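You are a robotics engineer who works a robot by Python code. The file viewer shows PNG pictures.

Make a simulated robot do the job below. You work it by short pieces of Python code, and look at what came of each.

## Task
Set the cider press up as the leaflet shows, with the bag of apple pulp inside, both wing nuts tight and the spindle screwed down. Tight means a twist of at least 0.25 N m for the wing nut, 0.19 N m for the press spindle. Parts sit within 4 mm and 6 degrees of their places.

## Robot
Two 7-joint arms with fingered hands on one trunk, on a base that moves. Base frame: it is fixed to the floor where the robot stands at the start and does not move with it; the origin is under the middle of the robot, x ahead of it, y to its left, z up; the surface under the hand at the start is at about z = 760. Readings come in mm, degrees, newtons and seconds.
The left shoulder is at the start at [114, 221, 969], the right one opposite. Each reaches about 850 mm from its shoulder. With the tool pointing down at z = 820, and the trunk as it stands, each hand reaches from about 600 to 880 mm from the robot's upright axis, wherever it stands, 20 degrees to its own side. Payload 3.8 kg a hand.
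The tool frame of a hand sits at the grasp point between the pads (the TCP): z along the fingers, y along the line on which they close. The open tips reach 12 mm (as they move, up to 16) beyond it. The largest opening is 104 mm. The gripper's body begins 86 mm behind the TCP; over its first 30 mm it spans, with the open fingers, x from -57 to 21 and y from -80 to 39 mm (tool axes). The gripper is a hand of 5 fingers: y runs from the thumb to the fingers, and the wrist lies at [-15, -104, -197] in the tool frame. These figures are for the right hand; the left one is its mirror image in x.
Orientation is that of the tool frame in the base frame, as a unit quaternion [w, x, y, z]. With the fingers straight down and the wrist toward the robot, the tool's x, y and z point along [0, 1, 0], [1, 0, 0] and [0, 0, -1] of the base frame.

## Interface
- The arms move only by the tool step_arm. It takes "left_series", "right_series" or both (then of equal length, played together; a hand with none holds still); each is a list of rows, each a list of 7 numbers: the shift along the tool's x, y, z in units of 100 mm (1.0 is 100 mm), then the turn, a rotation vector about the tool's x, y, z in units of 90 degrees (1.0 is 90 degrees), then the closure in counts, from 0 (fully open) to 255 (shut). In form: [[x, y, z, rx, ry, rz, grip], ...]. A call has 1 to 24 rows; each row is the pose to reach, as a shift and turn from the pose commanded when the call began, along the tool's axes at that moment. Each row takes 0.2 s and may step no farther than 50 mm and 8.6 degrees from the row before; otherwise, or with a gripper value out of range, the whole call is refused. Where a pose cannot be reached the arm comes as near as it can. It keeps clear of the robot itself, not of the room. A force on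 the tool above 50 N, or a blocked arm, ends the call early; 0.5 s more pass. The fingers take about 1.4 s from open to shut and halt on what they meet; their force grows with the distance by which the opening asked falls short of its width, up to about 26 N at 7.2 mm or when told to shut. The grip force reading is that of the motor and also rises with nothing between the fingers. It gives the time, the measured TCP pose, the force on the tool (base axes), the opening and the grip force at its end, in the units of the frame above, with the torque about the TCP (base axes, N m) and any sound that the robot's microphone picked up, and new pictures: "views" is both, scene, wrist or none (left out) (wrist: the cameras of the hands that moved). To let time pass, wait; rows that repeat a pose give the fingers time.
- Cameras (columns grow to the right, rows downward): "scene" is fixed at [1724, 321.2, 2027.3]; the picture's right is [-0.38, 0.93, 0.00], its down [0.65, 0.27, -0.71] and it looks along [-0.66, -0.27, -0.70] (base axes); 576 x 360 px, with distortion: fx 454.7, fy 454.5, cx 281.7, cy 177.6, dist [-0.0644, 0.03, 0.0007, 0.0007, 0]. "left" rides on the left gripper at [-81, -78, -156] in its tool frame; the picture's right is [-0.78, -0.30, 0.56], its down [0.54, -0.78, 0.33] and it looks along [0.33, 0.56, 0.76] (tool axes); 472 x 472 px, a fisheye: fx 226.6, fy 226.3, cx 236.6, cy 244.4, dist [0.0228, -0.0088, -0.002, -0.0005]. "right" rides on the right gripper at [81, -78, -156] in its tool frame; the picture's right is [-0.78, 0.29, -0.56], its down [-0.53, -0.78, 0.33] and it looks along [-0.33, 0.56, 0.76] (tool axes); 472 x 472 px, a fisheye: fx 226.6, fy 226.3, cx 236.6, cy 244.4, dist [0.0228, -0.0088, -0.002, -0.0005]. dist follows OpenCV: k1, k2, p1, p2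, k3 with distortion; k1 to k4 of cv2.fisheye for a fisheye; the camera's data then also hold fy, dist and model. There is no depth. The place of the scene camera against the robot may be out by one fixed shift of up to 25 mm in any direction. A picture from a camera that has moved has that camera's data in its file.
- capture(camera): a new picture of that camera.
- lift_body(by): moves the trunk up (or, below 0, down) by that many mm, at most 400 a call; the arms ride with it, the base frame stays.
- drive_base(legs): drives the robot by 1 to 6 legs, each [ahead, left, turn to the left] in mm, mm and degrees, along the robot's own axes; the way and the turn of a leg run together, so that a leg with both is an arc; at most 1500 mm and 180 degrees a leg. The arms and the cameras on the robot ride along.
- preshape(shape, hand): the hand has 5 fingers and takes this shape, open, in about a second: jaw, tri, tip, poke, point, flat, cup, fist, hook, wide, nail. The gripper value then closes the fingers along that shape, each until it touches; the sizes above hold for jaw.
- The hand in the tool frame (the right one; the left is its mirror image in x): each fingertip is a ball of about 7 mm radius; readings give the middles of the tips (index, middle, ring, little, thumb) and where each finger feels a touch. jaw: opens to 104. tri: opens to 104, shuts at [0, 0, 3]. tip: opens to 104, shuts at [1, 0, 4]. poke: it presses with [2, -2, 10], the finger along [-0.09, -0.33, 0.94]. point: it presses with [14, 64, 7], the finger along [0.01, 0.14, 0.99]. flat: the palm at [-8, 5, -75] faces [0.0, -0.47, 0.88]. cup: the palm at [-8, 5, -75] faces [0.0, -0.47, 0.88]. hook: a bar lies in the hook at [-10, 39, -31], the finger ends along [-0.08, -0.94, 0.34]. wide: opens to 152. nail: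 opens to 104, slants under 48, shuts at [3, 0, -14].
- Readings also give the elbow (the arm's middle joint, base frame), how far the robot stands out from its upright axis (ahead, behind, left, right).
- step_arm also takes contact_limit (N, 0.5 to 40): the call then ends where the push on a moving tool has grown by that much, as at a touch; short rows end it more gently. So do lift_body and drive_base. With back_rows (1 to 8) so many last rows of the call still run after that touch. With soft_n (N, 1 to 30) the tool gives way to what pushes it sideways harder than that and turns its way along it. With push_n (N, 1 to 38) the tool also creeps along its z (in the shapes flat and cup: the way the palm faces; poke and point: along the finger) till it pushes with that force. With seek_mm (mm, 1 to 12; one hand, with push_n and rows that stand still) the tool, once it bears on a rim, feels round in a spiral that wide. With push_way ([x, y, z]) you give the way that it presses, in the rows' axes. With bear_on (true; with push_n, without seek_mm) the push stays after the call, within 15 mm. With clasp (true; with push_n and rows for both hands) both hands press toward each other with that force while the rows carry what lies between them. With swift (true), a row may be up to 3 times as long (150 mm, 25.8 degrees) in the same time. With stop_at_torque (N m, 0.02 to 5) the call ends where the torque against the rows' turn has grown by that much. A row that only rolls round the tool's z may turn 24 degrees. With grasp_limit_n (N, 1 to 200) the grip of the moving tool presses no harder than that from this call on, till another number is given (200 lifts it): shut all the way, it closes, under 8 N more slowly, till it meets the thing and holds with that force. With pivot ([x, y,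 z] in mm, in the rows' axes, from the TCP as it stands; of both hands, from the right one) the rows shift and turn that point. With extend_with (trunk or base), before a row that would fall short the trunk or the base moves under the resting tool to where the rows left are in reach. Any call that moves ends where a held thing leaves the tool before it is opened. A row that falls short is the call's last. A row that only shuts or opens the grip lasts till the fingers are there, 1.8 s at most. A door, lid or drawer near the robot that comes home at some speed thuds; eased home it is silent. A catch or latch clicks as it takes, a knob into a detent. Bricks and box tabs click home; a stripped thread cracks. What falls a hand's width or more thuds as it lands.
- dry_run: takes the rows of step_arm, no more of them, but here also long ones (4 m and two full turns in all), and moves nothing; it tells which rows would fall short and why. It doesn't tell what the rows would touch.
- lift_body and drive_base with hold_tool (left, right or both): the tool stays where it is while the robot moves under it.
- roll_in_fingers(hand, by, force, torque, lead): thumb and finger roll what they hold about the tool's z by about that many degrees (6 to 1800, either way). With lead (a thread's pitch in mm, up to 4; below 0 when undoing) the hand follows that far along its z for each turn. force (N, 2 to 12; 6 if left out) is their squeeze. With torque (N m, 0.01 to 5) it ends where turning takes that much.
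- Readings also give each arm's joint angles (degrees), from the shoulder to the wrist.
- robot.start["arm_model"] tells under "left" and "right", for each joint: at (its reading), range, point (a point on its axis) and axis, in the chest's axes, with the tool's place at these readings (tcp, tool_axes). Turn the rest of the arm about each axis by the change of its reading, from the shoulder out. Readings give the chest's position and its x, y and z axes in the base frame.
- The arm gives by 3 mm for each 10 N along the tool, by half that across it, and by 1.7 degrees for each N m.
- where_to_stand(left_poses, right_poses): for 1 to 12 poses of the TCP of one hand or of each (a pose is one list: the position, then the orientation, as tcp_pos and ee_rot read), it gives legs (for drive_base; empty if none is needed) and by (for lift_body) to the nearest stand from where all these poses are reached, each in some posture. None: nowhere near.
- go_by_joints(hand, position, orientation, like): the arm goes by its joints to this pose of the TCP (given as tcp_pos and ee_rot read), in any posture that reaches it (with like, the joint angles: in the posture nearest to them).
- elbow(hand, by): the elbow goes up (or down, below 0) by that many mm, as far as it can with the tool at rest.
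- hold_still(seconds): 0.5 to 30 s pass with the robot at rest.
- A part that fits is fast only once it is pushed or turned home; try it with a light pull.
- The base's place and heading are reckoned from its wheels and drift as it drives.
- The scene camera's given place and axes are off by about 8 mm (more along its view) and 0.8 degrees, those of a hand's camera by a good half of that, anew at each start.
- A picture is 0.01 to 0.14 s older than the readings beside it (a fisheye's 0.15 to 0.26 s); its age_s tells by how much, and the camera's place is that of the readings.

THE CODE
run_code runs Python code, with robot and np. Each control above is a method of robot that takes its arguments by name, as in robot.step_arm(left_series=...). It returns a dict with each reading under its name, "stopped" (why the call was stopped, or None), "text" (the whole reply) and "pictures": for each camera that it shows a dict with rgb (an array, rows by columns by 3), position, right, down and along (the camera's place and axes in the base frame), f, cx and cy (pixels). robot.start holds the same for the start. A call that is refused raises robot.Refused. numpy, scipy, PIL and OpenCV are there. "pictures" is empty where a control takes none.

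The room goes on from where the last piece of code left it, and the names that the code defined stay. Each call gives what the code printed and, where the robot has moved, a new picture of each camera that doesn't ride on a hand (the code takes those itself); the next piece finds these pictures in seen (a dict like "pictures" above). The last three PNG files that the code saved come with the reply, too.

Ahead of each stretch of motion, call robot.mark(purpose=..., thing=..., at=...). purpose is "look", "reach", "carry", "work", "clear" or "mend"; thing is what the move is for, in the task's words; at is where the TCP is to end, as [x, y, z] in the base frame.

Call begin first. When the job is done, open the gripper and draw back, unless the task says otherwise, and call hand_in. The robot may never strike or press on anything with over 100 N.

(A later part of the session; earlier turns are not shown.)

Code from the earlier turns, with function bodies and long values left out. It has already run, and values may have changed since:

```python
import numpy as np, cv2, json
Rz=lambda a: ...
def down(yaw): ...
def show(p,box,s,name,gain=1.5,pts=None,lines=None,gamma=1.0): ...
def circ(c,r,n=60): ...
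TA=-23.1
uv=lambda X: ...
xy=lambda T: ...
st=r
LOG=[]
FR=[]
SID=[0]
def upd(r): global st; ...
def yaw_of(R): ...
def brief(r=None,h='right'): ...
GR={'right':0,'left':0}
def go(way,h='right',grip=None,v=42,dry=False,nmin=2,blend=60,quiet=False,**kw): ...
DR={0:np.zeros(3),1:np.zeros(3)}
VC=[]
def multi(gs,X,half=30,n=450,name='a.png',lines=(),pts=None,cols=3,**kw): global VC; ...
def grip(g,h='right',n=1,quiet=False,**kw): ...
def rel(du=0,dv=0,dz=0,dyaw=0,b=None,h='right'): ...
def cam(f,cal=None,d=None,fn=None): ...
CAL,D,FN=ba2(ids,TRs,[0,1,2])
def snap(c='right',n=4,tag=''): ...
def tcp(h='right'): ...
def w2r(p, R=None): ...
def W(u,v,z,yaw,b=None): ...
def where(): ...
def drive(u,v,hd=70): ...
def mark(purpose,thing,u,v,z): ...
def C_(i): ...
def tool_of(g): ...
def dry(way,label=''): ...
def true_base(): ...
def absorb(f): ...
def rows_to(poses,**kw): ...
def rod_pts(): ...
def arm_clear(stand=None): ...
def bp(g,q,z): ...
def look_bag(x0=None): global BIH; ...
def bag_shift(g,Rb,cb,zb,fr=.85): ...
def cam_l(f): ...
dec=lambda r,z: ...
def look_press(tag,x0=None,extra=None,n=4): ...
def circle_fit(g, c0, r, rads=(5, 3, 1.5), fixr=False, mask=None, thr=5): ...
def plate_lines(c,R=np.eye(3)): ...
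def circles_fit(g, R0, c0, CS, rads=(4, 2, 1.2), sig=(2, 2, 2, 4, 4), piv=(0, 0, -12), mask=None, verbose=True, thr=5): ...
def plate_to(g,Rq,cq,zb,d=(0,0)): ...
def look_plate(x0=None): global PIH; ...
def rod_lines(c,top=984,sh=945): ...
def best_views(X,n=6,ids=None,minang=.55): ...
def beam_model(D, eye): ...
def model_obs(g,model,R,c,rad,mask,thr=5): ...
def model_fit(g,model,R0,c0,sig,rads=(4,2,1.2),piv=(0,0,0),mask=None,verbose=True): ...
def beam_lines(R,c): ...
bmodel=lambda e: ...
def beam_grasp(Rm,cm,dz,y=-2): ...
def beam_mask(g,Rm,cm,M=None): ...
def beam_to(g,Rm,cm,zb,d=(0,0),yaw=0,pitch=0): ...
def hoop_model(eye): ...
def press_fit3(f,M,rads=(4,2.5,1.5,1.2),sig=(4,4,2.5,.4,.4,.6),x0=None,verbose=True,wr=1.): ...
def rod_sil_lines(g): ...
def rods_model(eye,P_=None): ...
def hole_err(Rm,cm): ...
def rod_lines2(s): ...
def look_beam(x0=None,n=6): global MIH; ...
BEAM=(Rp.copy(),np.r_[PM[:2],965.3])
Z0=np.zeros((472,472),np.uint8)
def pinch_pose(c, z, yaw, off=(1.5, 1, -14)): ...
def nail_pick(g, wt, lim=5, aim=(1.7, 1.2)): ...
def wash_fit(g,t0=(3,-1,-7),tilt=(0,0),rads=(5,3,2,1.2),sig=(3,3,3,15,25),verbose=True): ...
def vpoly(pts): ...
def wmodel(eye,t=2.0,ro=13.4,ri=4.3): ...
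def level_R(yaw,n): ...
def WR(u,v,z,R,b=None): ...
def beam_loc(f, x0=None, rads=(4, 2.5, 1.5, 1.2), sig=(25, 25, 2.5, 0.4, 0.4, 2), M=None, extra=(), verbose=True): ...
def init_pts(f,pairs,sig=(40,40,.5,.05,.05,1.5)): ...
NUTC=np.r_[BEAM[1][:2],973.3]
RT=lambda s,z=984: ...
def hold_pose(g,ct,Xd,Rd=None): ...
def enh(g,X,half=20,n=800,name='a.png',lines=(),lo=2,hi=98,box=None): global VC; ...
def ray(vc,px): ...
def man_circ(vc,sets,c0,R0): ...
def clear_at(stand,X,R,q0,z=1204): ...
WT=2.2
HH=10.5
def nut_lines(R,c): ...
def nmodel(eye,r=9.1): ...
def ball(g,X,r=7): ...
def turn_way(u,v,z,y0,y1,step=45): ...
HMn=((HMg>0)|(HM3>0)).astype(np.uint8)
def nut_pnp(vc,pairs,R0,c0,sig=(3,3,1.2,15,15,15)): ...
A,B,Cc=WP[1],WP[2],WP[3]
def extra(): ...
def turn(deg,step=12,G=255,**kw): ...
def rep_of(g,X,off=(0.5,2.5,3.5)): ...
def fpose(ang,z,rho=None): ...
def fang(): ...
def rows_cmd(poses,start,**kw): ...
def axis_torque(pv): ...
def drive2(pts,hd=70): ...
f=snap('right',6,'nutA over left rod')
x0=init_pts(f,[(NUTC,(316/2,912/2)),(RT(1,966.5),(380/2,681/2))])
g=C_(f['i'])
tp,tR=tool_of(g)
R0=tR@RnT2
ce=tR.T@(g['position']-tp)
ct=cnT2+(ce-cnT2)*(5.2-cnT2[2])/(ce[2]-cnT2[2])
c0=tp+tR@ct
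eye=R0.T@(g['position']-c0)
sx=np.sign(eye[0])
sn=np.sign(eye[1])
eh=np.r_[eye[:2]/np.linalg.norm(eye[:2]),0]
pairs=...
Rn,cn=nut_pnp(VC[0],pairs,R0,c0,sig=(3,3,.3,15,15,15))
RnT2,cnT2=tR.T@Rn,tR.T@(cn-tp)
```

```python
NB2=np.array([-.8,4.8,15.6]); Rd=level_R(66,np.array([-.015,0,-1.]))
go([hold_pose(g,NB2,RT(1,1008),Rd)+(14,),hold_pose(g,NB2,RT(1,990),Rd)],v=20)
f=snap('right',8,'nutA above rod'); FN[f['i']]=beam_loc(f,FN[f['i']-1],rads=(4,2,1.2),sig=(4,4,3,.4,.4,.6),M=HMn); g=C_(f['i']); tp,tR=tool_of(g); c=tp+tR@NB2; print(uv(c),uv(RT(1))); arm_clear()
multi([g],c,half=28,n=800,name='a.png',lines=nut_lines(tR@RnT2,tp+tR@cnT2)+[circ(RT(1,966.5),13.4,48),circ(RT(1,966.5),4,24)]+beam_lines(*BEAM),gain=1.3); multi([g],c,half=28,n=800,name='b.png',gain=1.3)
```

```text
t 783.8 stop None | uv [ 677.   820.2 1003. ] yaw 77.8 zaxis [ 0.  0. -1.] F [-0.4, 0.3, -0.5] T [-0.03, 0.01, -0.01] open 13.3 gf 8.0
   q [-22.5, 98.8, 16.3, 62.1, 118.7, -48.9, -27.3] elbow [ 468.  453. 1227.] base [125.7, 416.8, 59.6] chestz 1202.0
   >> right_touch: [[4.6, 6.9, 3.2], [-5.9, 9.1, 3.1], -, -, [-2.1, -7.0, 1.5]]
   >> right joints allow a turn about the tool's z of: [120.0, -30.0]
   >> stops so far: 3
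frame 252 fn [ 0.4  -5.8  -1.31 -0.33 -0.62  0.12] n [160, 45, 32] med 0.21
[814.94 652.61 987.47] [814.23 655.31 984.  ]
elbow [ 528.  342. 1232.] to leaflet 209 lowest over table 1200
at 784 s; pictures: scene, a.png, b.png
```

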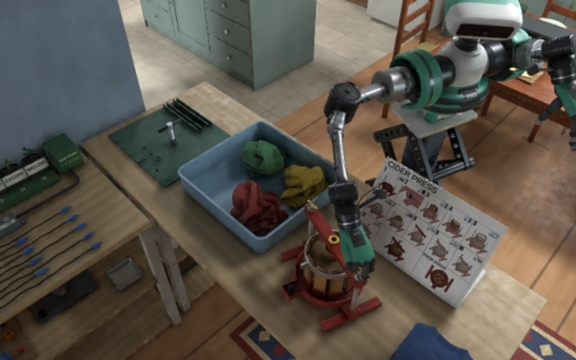

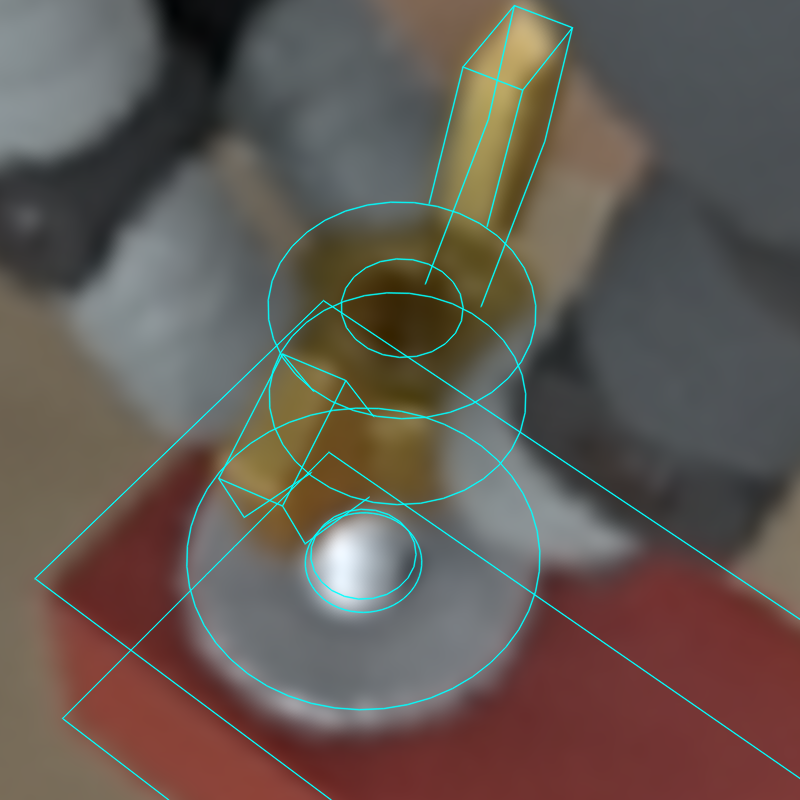

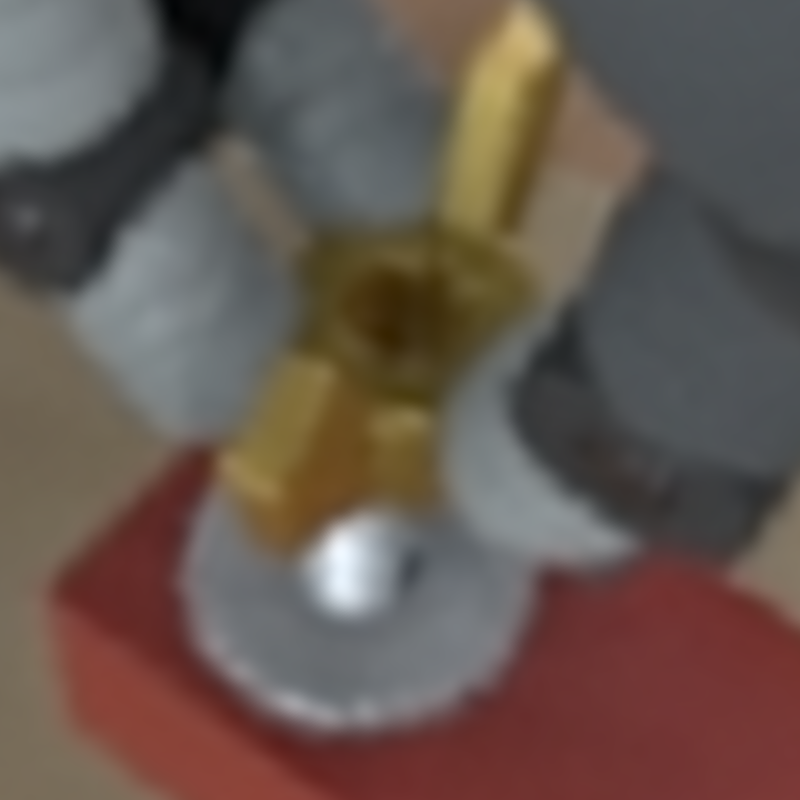

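```python
tgt=RT(1,986.8)+xy([-.8,.2,0])
P1=hold_pose(g,NB2,tgt+[0,0,.7]); P2=hold_pose(g,NB2,tgt)
rows_to([P1,P2,P2]); zc=st['right_tcp_pos'][2]
upd(robot.step_arm(right_series=[[0,0,0,0,0,0,255]]*7,push_n=3,bear_on=True)); print(st['stopped'],st['right_force'],st['right_ft_torque'],'down',round(zc-st['right_tcp_pos'][2],1),st.get('right_touch'))
f=snap('right',8,'nutA pressed'); FN[f['i']]=beam_loc(f,FN[f['i']-1],rads=(4,2,1.2),sig=(4,4,3,.4,.4,.6),M=HMn); g=C_(f['i']); tp,tR=tool_of(g); c=tp+tR@NB2; print(uv(c),uv(RT(1)))
multi([g],c,half=28,n=800,name='b.png',gain=1.3)
```

```text
None F [0.0, 0.4, 0.2] z 1003.1 []
None [0.3, 0.0, -0.1] [-0.02, 0.01, -0.01] down 8.5 [[4.6, 6.9, 2.6], [-6.4, 9.5, 3.0], None, None, [-1.4, -6.9, 1.5]]
frame 253 fn [ 1.16 -5.82  0.42 -0.25 -0.65  0.25] n [154, 48, 46] med 0.19
[813.3  655.97 977.5 ] [814.23 655.31 984.  ]
at 786 s; pictures: scene, b.png
```

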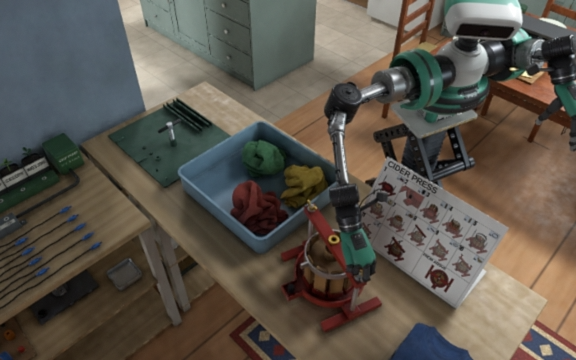

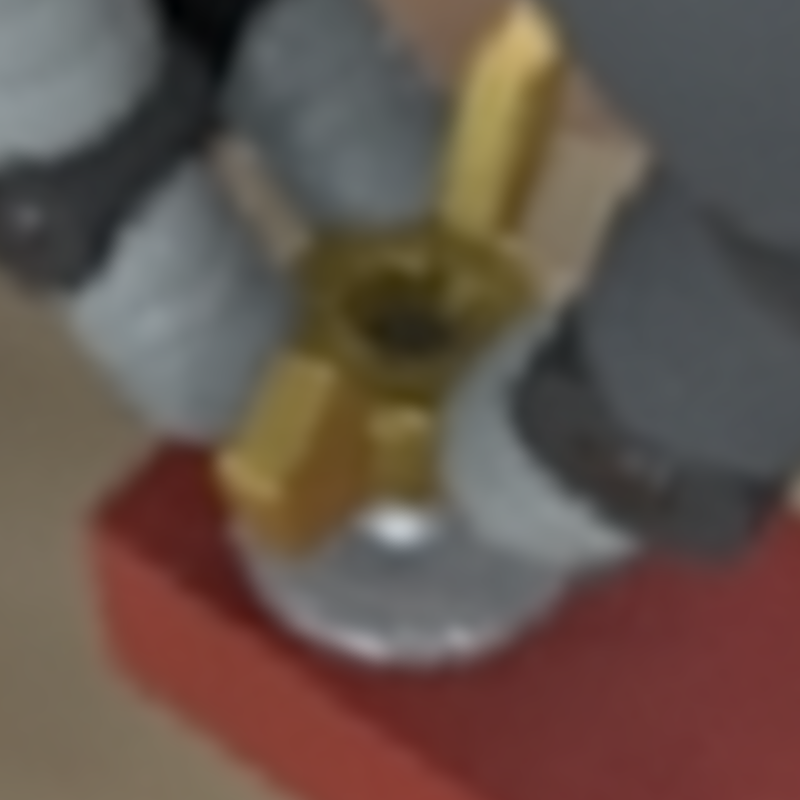

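```python
upd(robot.step_arm(right_series=[[0,0,0,0,0,0,255]]*8,push_n=3,bear_on=True)); dn=zc-st['right_tcp_pos'][2]; print(st['stopped'],st['right_force'],'down',round(dn,1),st.get('right_touch'))
r=robot.dry_run(right_series=[[0,0,0,0,0,a/90,255] for a in np.arange(10,141,10)]); print(r['text'].split('\nright fingertips')[0])
if st['right_force'][2]>1.2 and 12<dn<17:
    mark('work','wing nut',814,655,986)
    z1=st['right_tcp_pos'][2]; p1=np.array(st['right_tcp_pos'])
    turn(85,push_n=2.5,soft_n=2,stop_at_torque=.15,pivot=[-.6,1.2,0],bear_on=True); brief(); print('dz',round(st['right_tcp_pos'][2]-z1,2),'dxy',(np.array(st['right_tcp_pos'])-p1)[:2].round(1),st['right_fingertips']); arm_clear()
f=snap('right',8,'nutA turned'); FN[f['i']]=beam_loc(f,FN[f['i']-1],rads=(7,4,2,1.2),sig=(6,6,3,.5,.5,.8),M=HMn); g=C_(f['i']); tp,tR=tool_of(g); c=tp+tR@NB2; print(uv(c),uv(RT(1)))
multi([g],c,half=28,n=700,name='b.png',gain=1.3)
```

```text
None [-0.1, -0.3, 3.2] down 15.3 [[4.8, 7.5, 2.6], [-6.7, 9.4, 3.0], None, None, [-1.1, -6.7, 2.0]]
right hand would fall short: row 14 (row 14: joint 1 at its end (1 is at the shoulder); short by 3.0 mm and 11.0 degrees; the last pose is in reach with the trunk moved by -100.0 mm; with extend_with the robot looks for a place from which the rows are in reach)
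t 790.3 stop None | uv [673.1 824.6 989.3] yaw -7.4 zaxis [-0.    0.01 -1.  ] F [1.7, 1.1, 1.2] T [-0.01, -0.05, 0.03] open 12.6 gf 8.0
   q [-38.1, 121.7, 11.2, 68.7, 86.7, -63.9, 94.1] elbow [ 437.  540. 1289.] base [125.7, 416.8, 59.6] chestz 1202.2
   >> right_touch: [[5.1, 8.5, 2.8], [-7.8, 8.3, 3.0], -, -, [0.0, -6.1, 1.9]]
   >> right joints allow a turn about the tool's z of: [40.0, -110.0]
   >> stops so far: 3
dz 1.5 dxy [0.6 1.8] [[8.5, 10.6, 2.4], [-8.2, 13.4, 2.8], [-25.7, -3.7, -65.8], [-37.2, -5.3, -70.8], [0.1, -12.9, 2.2]]
elbow [ 512.  432. 1294.] to leaflet 227 lowest over table 1185
frame 254 fn [ 1.43 -1.57 -2.34 -0.77  0.22  0.77] n [72, 43, 76] med 0.32
[814.58 655.8  971.45] [814.23 655.31 984.  ]
at 790 s; pictures: scene, b.png
```

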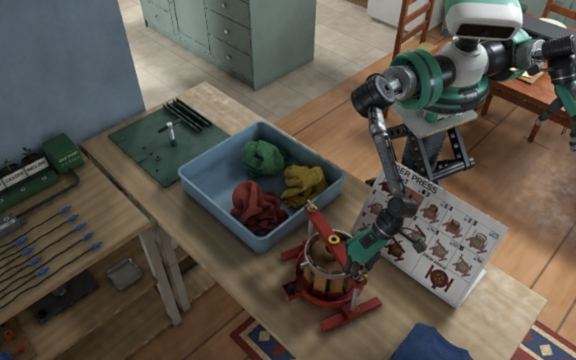

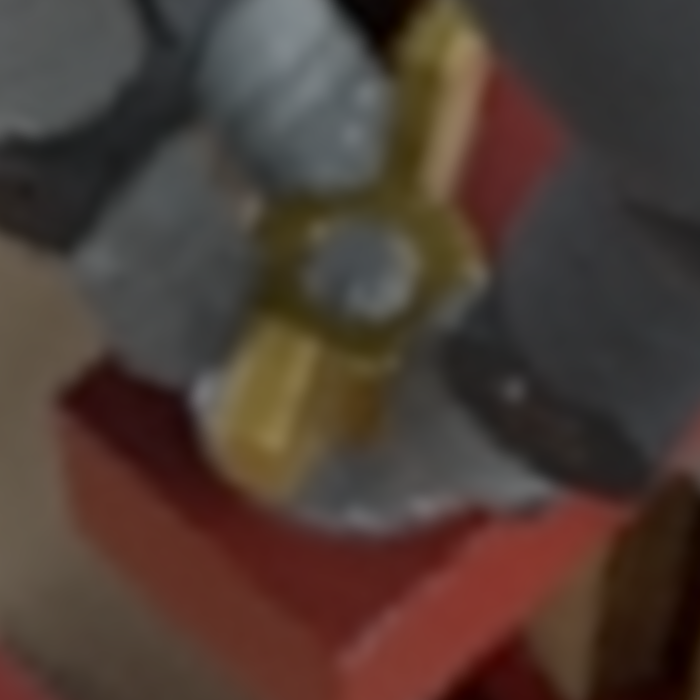

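```python
p,R_=tcp(); AX=p+R_@[-.6,1.2,0]; ZH=p[2]-1.5; print(AX,ZH)
grip(165,quiet=True)
go([rel(0,0,30,0,8),rel(0,0,42,6)],v=20,quiet=True)
f0=snap('right',6,'above nutA'); FN[f0['i']]=beam_loc(f0,FN[f0['i']-1],rads=(5,3,2,1.2),sig=(5,5,3,.5,.5,.8),M=HMn); g0=C_(f0['i'])
upd(robot.preshape(shape='poke',hand='right')); GR['right']=0; brief(); print(st['right_fingertips'][0])
Rn,cn,s_=model_fit(g0,nmodel,Rz(TA+93),RT(1,981.5),(1.5,1.5,.5,.01,.01,10),rads=(4,2,1.2),mask=Z0); wa=np.degrees(np.arctan2(Rn[1,0],Rn[0,0]))
print(uv(cn),wa-TA,rep_of(g0,cn),rep_of(g0,RT(1,981.5)))
multi([g0],RT(1,982),half=32,n=700,name='a.png',gain=1.3,lines=nut_lines(Rn,cn))
```

```text
[944.86 495.21 988.02] 986.5305573169737
frame 255 fn [ 1.96 -2.47 -1.42 -0.41 -0.02 -0.28] n [184, 42, 68] med 0.29
t 795.1 stop None | uv [ 671.6  824.6 1028.8] yaw -1.4 zaxis [-0.    0.01 -1.  ] F [-0.2, 1.2, -0.3] T [-0.02, 0.04, -0.02] open 0.3 gf 0.1
   q [-29.2, 119.6, 9.6, 71.5, 84.6, -65.6, 86.4] elbow [ 442.  520. 1302.] base [125.7, 416.8, 59.6] chestz 1202.1
   >> stops so far: 3
[2.3, 3.0, 3.8]
fit [-0.5  -0.05  0.05 -0.   -0.   -0.63] n 147 med 0.38 score 46.2
[814.31 654.81 981.55] 92.37278977067382 [945.69 493.63 985.68] [945.7  494.14 985.63]
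at 795 s; pictures: scene, a.png
```

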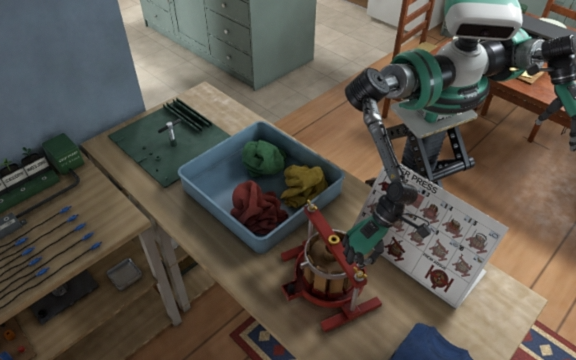

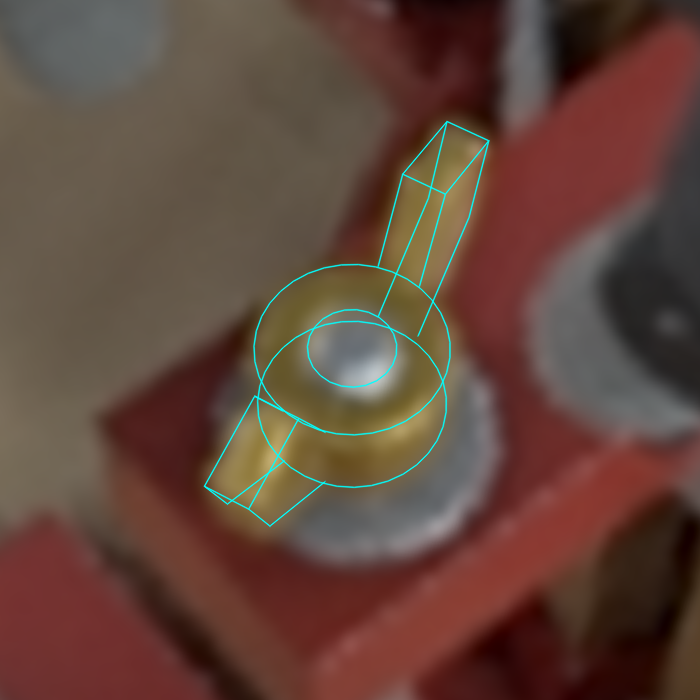

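```python
AXs=np.array([945.2,494.5]); RHO=18.7; Rk=tcp()[1]; PB=np.array([2.4,3.4,3.8]); a0=-5
CMD=tcp(); poses=[fpose(a0,1015,13),fpose(a0,1000),fpose(a0-8,989),fpose(a0-28,984.5)]
rows_cmd(poses,CMD); CMD=poses[-1]; alast=a0-28; print(fang(),st.get('right_touch'))
for n_ in (20,19):
    angs=alast-30*np.arange(1,n_+1); poses=[fpose(a,984.5+(a-a0)/1200*2.7) for a in angs]
    r=rows_cmd(poses,CMD,contact_limit=7); print(angs[-1],angs[-1]%360,fang(),st.get('right_touch'))
    if r['stopped']: break
    CMD=poses[-1]; alast=angs[-1]
f=snap('right',8,'spin A1'); FN[f['i']]=beam_loc(f,FN[f['i']-1],rads=(5,3,2,1.2),sig=(5,5,3,.5,.5,.8),M=HMn); g=C_(f['i']); tp,tR=tool_of(g); print(fang())
multi([g],RT(1,978),half=30,n=700,name='a.png',gain=1.3)
```

```text
None F [0.5, 1.0, 0.1] []
(-32.0, 15.7, 985.7) None
    None F [-2.5, 0.2, 0.1] []
-633 87 (98.0, 21.3, 986.7) [[3.1, 9.5, -6.2], None, None, None, None]
    stopped in row 19 (right hand): the force on the tool change F [1.2, -7.4, -2.7] []
-1203 237 (-108.4, 23.7, 982.6) [[5.1, 4.0, -5.1], None, None, None, None]
frame 256 fn [ 2.41 -1.42 -1.33 -0.39  0.12 -0.07] n [146, 41, 72] med 0.29
(-107.0, 24.4, 982.5)
at 813 s; pictures: scene, a.png
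```

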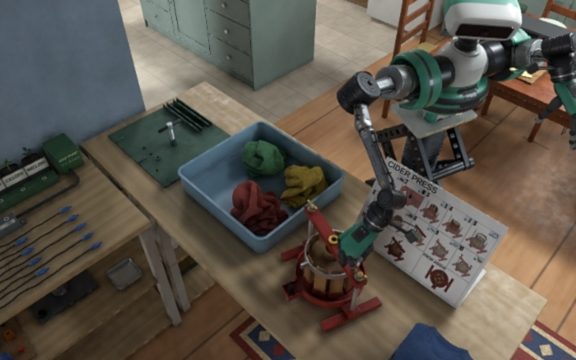

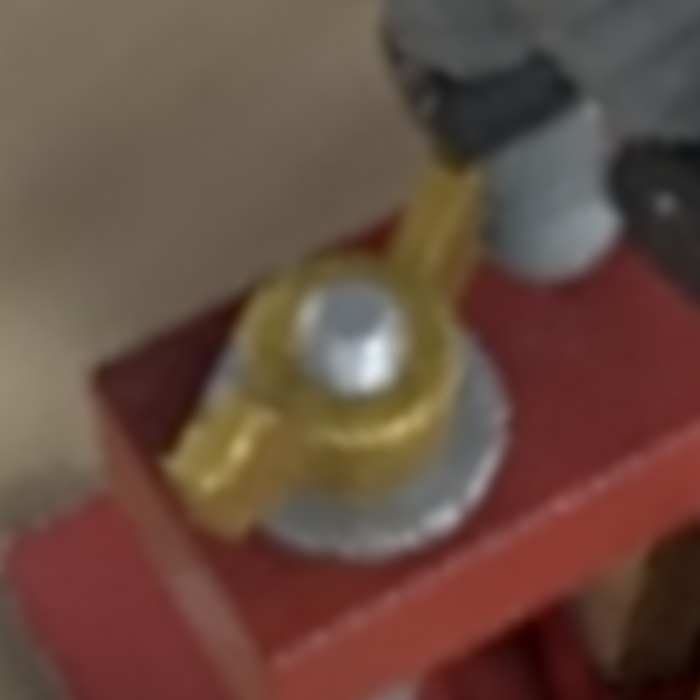

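```python
Xw=bp(VC[0],(222,450),978+8.6); Xrod=bp(VC[0],(350,312),984); wa=np.degrees(np.arctan2(*(Xw-Xrod)[1::-1]))-DR[SID[0]][2]; print('wings (reported)',wa,wa-180,'axis',rep_of(g,Xrod),AXs)
mark('mend','wing nut',814,655,986)
# the commanded pose lies on the circle where the tool got to
CMD=fpose(-110,981.9)
poses=[fpose(-110,982.5,24),fpose(-115,983,28),fpose(-135,983.5,26.5),fpose(-160,983.5,20.5),fpose(-190,983.5,17.5),fpose(-220,983.5,17)]
rows_cmd(poses,CMD); CMD=poses[-1]; print(fang(),st.get('right_touch'))
f=snap('right',4,'spin A2'); FN[f['i']]=beam_loc(f,FN[f['i']-1],rads=(5,3,2,1.2),sig=(5,5,3,.5,.5,.8),M=HMn); g=C_(f['i']); tp,tR=tool_of(g); print(fang(),(tcp()[0]-CMD[0]).round(1),rep_of(g,RT(1,978)))
multi([g],RT(1,978),half=35,n=600,name='a.png',gain=1.3)
```

```text
wings (reported) 83.22613669440172 -96.77386330559828 axis [945.29 492.49 988.36] [945.2 494.5]
    None F [0.7, -0.8, 0.0] []
(144.6, 18.9, 987.1) None
frame 257 fn [ 0.67 -0.51 -1.8  -0.28  0.03 -0.03] n [53, 38, 87] med 0.27
(142.7, 18.7, 988.1) [ 2.5 -1.7  3.8] [946.72 491.42 982.75]
at 815 s; pictures: scene, a.png
```

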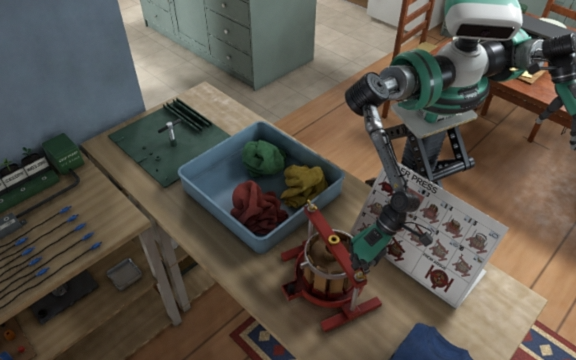

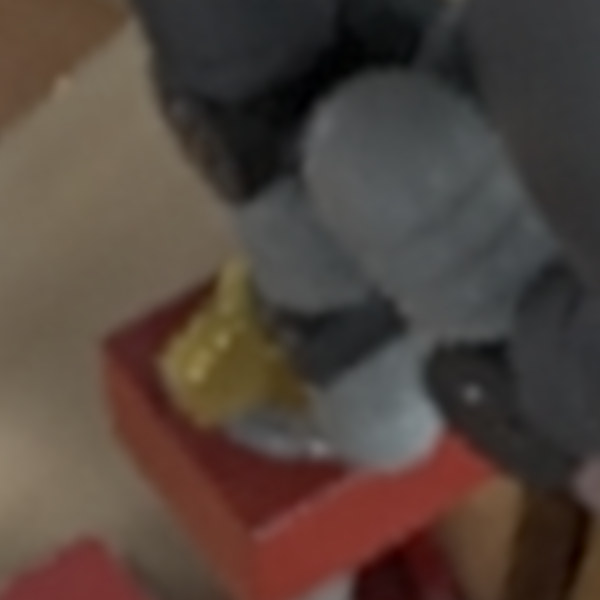

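```python
mark('work','wing nut',814,655,986)
AXs=np.array([945.7,493.0]); RHO=17; CMD=tcp(); a1=fang()[0]
angs=a1-20*np.arange(1,24); poses=[fpose(a,max(984.3,987.5-1.6*k)) for k,a in enumerate(angs,1)]
r=rows_cmd(poses,CMD,contact_limit=6); print(st['stopped'],a1,angs[-1],fang(),st.get('right_touch'))
f=snap('right',8,'spin A3'); FN[f['i']]=beam_loc(f,FN[f['i']-2],rads=(5,3,2,1.2),sig=(5,5,3,.5,.5,.8),M=HMn); g=C_(f['i']); tp,tR=tool_of(g); print(fang())
multi([g],RT(1,978),half=32,n=700,name='a.png',gain=1.3)
```

```text
None F [-2.6, 1.9, 1.3] []
None 140.1 -319.9 (74.1, 17.3, 987.9) [[-1.7, 3.7, -0.2], None, None, None, None]
frame 258 fn [ 2.48 -0.98 -1.49 -0.45  0.17 -0.  ] n [74, 45, 78] med 0.29
(71.4, 17.9, 987.1)
at 821 s; pictures: scene, a.png
```

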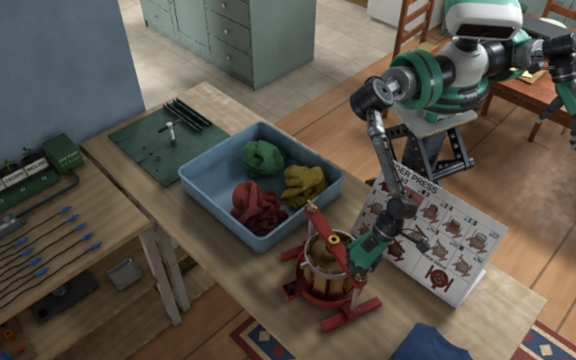

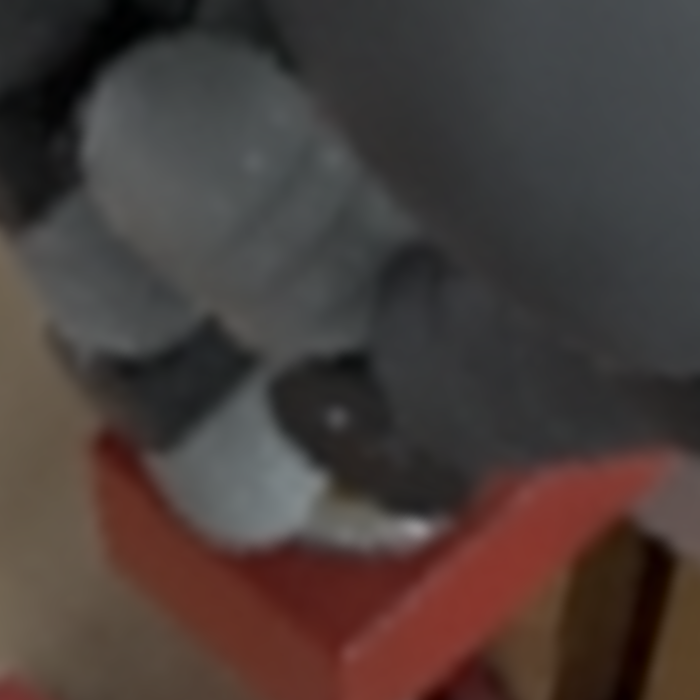

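```python
print('meas - cmd',(tcp()[0]-poses[-1][0]).round(1),st['right_fingertips'][0],st['right_joint angles'])
CMD=poses[-1]; alast=angs[-1]
angs=alast-15*np.arange(1,15); poses=[fpose(a,983.3) for a in angs]
r=rows_cmd(poses,CMD,contact_limit=6); print(st['stopped'],angs[-1]%360,fang(),st.get('right_touch'))
f=snap('right',8,'spin A4'); FN[f['i']]=beam_loc(f,FN[f['i']-1],rads=(5,3,2,1.2),sig=(5,5,3,.5,.5,.8),M=HMn); g=C_(f['i']); tp,tR=tool_of(g); print(fang())
multi([g],RT(1,978),half=32,n=700,name='a.png',gain=1.3)
```

```text
meas - cmd [-1.8  2.8  0.4] [3.1, -2.9, 1.4] [-40.6, 120.2, 15.8, 66.7, 84.6, -62.0, 87.8]
    stopped in row 5 (right hand): the force on the tool changed F [0.5, 3.5, 0.9] []
stopped in row 5 (right hand): the force on the tool changed by as much as was asked; the commanded pose now lies on the row's line, as far along as the tool got 190.10000000000002 (10.8, 18.2, 987.0) [[-3.5, 8.0, 4.1], None, None, None, None]
frame 259 fn [ 2.56 -2.03 -3.08 -0.44  0.   -0.11] n [123, 47, 72] med 0.31
(11.2, 19.3, 988.7)
at 822 s; pictures: scene, a.png
```

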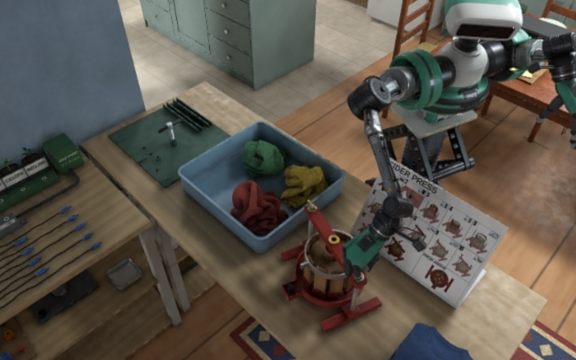

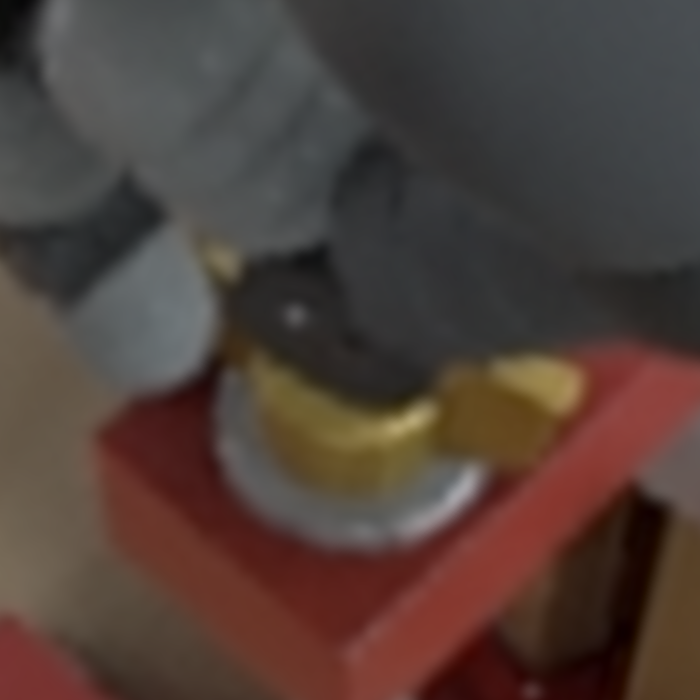

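```python
Xw=bp(VC[0],(540,375),976.5+8.6); wa=np.degrees(np.arctan2(*uv(Xw-RT(1))[1::-1])); print('wing',uv(Xw-RT(1)),wa)
p,R_=tcp(); a_=np.radians(fang()[0]); back=np.array([-np.sin(a_),np.cos(a_),0])
rows_to([(p+back*4+[0,0,4],R_),(p+back*5+[0,0,20],R_),(p+back*5+[0,0,36],R_)])
upd(robot.preshape(shape='jaw',hand='right')); GR['right']=0
psi=(wa+90)%180-4; print(psi)
Rj=w2r(np.zeros(3),down(TA+psi))[1]; PV=np.array([-13.5,0,0])
way=[(np.r_[AXs,1022]-Rj@PV,Rj)]; dry(way)
go(way,grip=180,v=30)
f=snap('right',8,'jaw above nutA'); FN[f['i']]=beam_loc(f,FN[253],rads=(6,3,2,1.2),sig=(6,6,3,.5,.5,.8),M=HMn); g=C_(f['i']); tp,tR=tool_of(g)
tips=np.array(st['right_fingertips']); arm_clear()
Rn,cn,s_=model_fit(g,nmodel,Rz(TA+wa),RT(1,976),(1.5,1.5,.5,.01,.01,8),rads=(3,2,1.2),mask=Z0)
print(uv(cn),np.degrees(np.arctan2(Rn[1,0],Rn[0,0]))-TA,'tool',tR.T@(cn-tp),'wing in tool',tR.T@Rn[:,0], 'tool yaw',yaw_of(tR)-TA)
multi([g],RT(1,985),half=40,n=800,name='a.png',gain=1.4,lines=nut_lines(Rn,cn))
```

```text
wing [-18.15  -0.09   1.1 ] -179.7060947634472
    None F [0.5, -0.1, 0.2] z 1028.3 []
86.2939052365528
 11 every row is in reach
t 829.0 stop None | uv [ 661.7  822.  1022.5] yaw 98.0 zaxis [ 0. -0. -1.] F [0.0, -0.6, -0.3] T [0.0, 0.01, 0.0] open 31.9 gf 0.1
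   q [-37.6, 104.5, 27.8, 51.0, 138.5, -60.7, -56.3] elbow [ 464.  483. 1239.] base [125.7, 416.8, 59.6] chestz 1201.8
   >> right joints allow a turn about the tool's z of: [150.0, -20.0]
   >> stops so far: 3
frame 260 fn [ 1.82 -5.11 -1.82 -0.45 -0.56 -0.12] n [153, 59, 25] med 0.2
elbow [ 529.  370. 1243.] to leaflet 208 lowest over table 1221
fit [ 0.85 -0.59 -0.04  0.   -0.   -2.25] n 116 med 0.31 score 50.0
[813.37 655.89 975.96] 178.04408403338522 tool [-13.48   2.54  44.46] wing in tool [ 1.   -0.03 -0.01] tool yaw 86.30229187648398
at 829 s; pictures: scene, a.png
```

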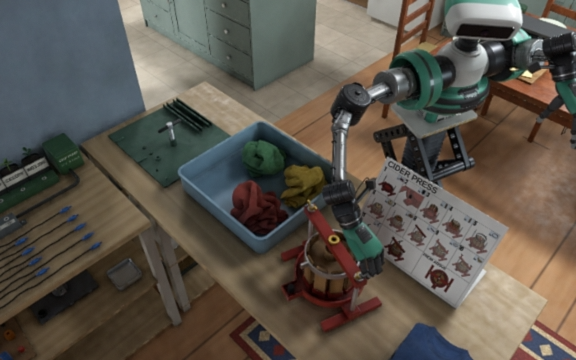

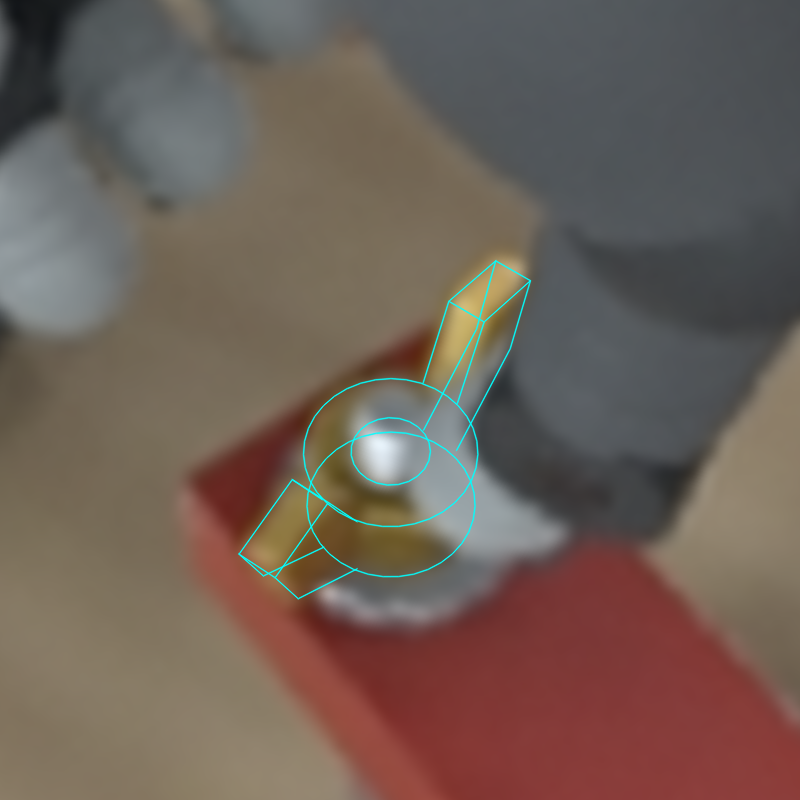

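```python
G=GR['right']
upd(robot.step_arm(right_series=[[.005*a,0,z/100,0,0,0,G] for a,z in ((.8,6),(1,18),(1,28),(1,33),(1,35.5))])); print(st['stopped'],st['right_force'],st['right_tcp_pos'],st.get('right_touch'))
f=snap('right',6,'jaw at nutA'); FN[f['i']]=beam_loc(f,FN[f['i']-1],rads=(4,2,1.2),sig=(5,5,3,.5,.5,.8),M=HMn); g=C_(f['i']); tp,tR=tool_of(g); ct=tR.T@(cn-tp); print(ct)
tips=np.array(st['right_fingertips'])
multi([g],RT(1,980),half=40,n=700,name='a.png',gain=1.3,lines=[ball(g,tp+tR@(t+[0,2.5,3.5])) for t in tips]+nut_lines(Rn,cn))
dv=np.clip(ct-[-14,2.5,8.5],-3,3)
if np.abs(ct-[-14,2.5,8.5]).max()<4 and not st.get('right_touch'):
    upd(robot.step_arm(right_series=[[*(dv/100),0,0,0,205]]+[[*(dv/100),0,0,0,255]]*5,grasp_limit_n=200)); GR['right']=255; brief(); print(st['right_fingertips'],'axis torque',axis_torque([-14.5,0,0]))
```

```text
None [0.0, 0.9, 0.4] [931.3, 496.2, 986.5] None
frame 261 fn [ 3.07 -4.97 -2.59 -0.22 -0.52  0.15] n [133, 50, 40] med 0.19
[-14.15   3.96   8.56]
t 833.0 stop None | uv [660.3 823.7 984.9] yaw 98.4 zaxis [ 0.01 -0.   -1.  ] F [-6.0, -0.6, -0.7] T [0.0, -0.01, 0.11] open 2.5 gf 25.9
   q [-44.1, 104.2, 28.7, 51.3, 142.6, -56.6, -59.5] elbow [ 463.  486. 1229.] base [125.6, 416.8, 59.6] chestz 1201.8
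   >> right_touch: [[4.2, 0.9, -1.6], [-11.2, 7.2, 2.6], [-25.0, 0.8, 0.5], -, [-1.3, -1.2, 1.3]]
   >> right joints allow a turn about the tool's z of: [150.0, -10.0]
   >> stops so far: 3
[[6.3, -0.6, 2.1], [-9.8, 11.4, 2.8], [-27.5, 4.3, 0.8], [-43.2, 3.5, -11.6], [-0.8, -5.2, 1.2]] axis torque 0.14
at 833 s; pictures: scene, a.png
```

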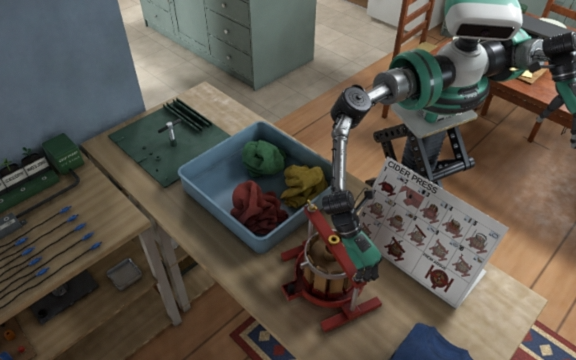

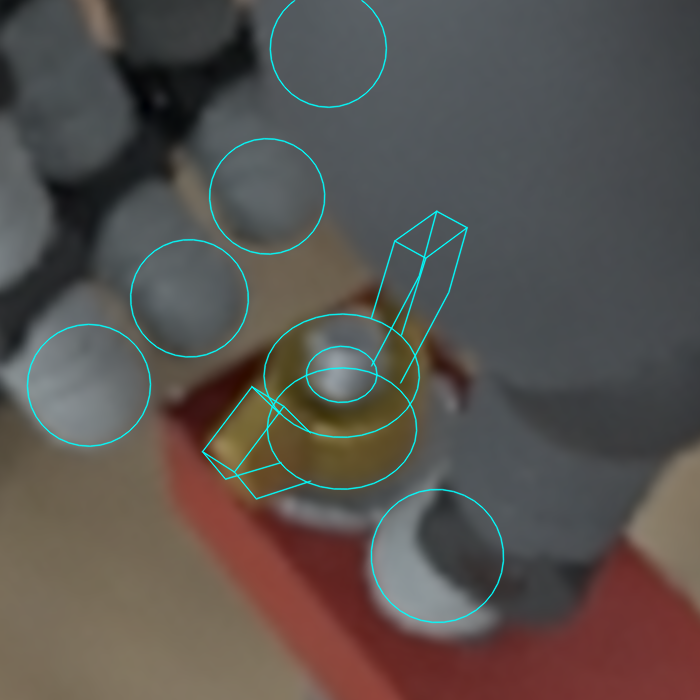

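```python
PV=np.array([-14,0,0])
rows=[[0,0,0,0,0,a/90,255] for a in list(np.linspace(0,55,15)[1:])+[55,55,55]]
upd(robot.step_arm(right_series=rows,stop_at_torque=.24,pivot=list(PV))); brief(); print(st['right_fingertips'],'axis torque',axis_torque(PV))
```

```text
t 837.8 stop None | uv [662.7 837.4 985.7] yaw 43.5 zaxis [ 0.   -0.01 -1.  ] F [-4.3, 1.9, -0.6] T [-0.06, 0.0, 0.27] open 0.2 gf 25.8
   q [-18.9, 105.5, 4.6, 76.0, 85.8, -42.9, 39.2] elbow [ 463.  461. 1257.] base [125.7, 416.8, 59.6] chestz 1204.4
   >> right_touch: [-, [-10.8, 7.0, 3.8], [-29.1, 2.3, 1.3], -, [-0.1, -2.4, 1.9]]
   >> right joints allow a turn about the tool's z of: [90.0, -60.0]
   >> stops so far: 3
[[6.4, -3.7, 0.5], [-9.4, 11.0, 4.0], [-27.7, 7.0, 0.8], [-42.0, 3.2, -11.8], [-1.1, -7.3, 1.6]] axis torque 0.317
at 838 s; pictures: scene
```

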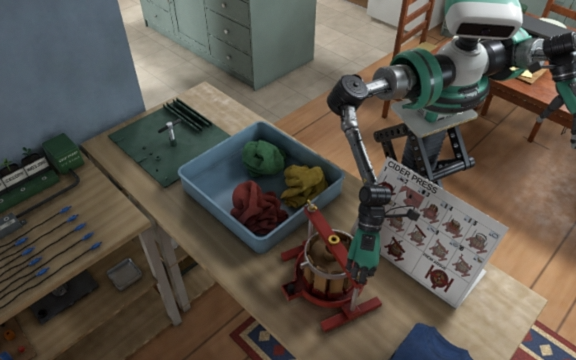

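```python
rows=[[0,0,0,0,0,a/90,255] for a in (3.5,7,10.5,14,14,14,14)]
upd(robot.step_arm(right_series=rows,stop_at_torque=.12,pivot=list(PV))); brief(); print(st['right_fingertips'],'axis torque',axis_torque(PV))
```

```text
t 840.5 stop None | uv [665.  839.7 986.9] yaw 29.6 zaxis [ 0.  0. -1.] F [-2.9, 3.0, 0.2] T [-0.05, -0.04, 0.27] open 0.1 gf 26.0
   q [-25.0, 111.5, 5.5, 75.8, 82.4, -46.1, 59.6] elbow [ 455.  486. 1276.] base [125.7, 416.8, 59.6] chestz 1204.4
   >> right_touch: [-, [-13.5, 7.4, 4.6], [-27.3, 3.0, 2.1], -, [0.3, -2.7, 1.2]]
   >> right joints allow a turn about the tool's z of: [70.0, -70.0]
   >> stops so far: 3
[[5.9, -5.6, 0.8], [-11.8, 10.7, 3.9], [-28.2, 7.0, 1.2], [-42.0, 3.2, -11.8], [0.2, -7.5, 2.0]] axis torque 0.306
at 840 s; pictures: scene
```

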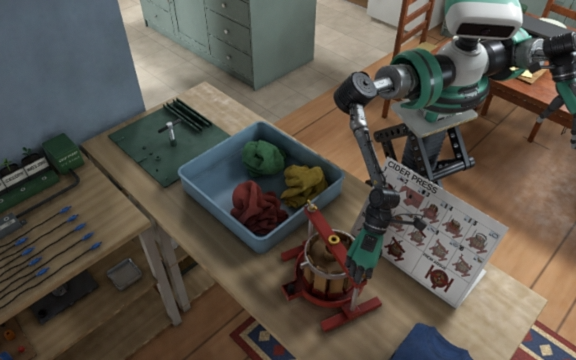

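```python
upd(robot.hold_still(seconds=1.0)); print(st['right_force'],st['right_ft_torque'],axis_torque(PV)); extra()
print([(l['time_s'],l['right_force'],l['right_ft_torque']) for l in LOG[-12:]])
```

```text
[-2.7, 2.5, -0.5] [0.01, 0.01, 0.33] 0.364
['stops so far: 3']
[(812.9, [1.2, -7.4, -2.7], [0.07, 0.01, -0.09]), (814.9, [0.7, -0.8, 0.0], [0.03, -0.01, -0.02]), (820.8, [-2.6, 1.9, 1.3], [-0.02, -0.02, 0.01]), (822.3, [0.5, 3.5, 0.9], [-0.01, 0.0, 0.0]), (823.4, [0.5, -0.1, 0.2], [0.01, 0.0, 0.0]), (824.3, [1.0, 0.4, 0.2], [-0.03, 0.0, 0.0]), (829.0, [0.0, -0.6, -0.3], [0.0, 0.01, 0.0]), (830.4, [0.0, 0.9, 0.4], [0.0, 0.01, -0.02]), (833.0, [-6.0, -0.6, -0.7], [0.0, -0.01, 0.11]), (837.8, [-4.3, 1.9, -0.6], [-0.06, 0.0, 0.27]), (840.5, [-2.9, 3.0, 0.2], [-0.05, -0.04, 0.27]), (841.5, [-2.7, 2.5, -0.5], [0.01, 0.01, 0.33])]
at 841 s; pictures: scene
```

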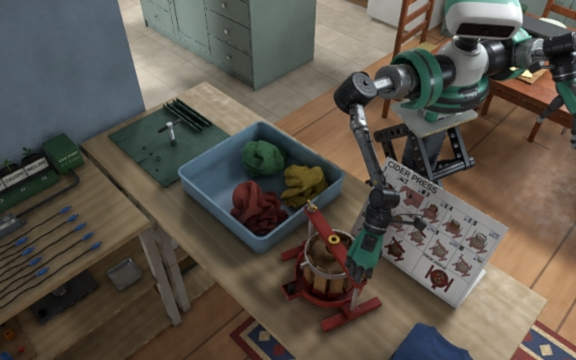

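```python
mark('clear','wing nut',814,655,1050)
grip(175,quiet=True); print(st['right_force'],st.get('right_touch'))
b=true_base()
go([rel(0,0,38,0,10),W(790,600,1052,5,40),W(b[0]+735,b[1]+70,1050,-15)],v=36)
f=snap('right',8,'nut A done'); FN[f['i']]=beam_loc(f,np.zeros(6),rads=(7,4,2,1.2),sig=(6,6,3,.5,.5,.8),M=HMn); g=C_(f['i']); arm_clear()
multi([g,g,g],np.array([RT(1,978),NUTC,RT(-1,978)]),half=32,n=500,name='a.png',gain=1.3,lines=beam_lines(*BEAM))
gs=[C_(242),cam(FR[247]),cam(FR[249]),C_(246)]
multi(gs,xy([739,-364,830]),half=75,n=600,name='b.png',gain=1.5,cols=2)
```

```text
[-0.1, -0.2, 0.4] None
t 845.4 stop None | uv [ 656.4  648.8 1047.9] yaw -2.9 zaxis [-0.01  0.   -1.  ] F [-0.2, 0.4, 0.3] T [0.04, -0.01, -0.02] open 32.0 gf 0.0
   q [26.6, 130.1, -46.4, 104.5, 83.3, -58.4, 89.0] elbow [ 407.  368. 1359.] base [125.7, 416.8, 59.6] chestz 1201.7
   >> right joints allow a turn about the tool's z of: [120.0, -150.0]
   >> stops so far: 3
frame 262 fn [-0.44 -5.09  1.06 -0.2  -0.44  0.01] n [233, 75, 24] med 0.23
elbow [ 448.  271. 1364.] to leaflet 255 lowest over table 1244
at 845 s; pictures: scene, a.png, b.png
```

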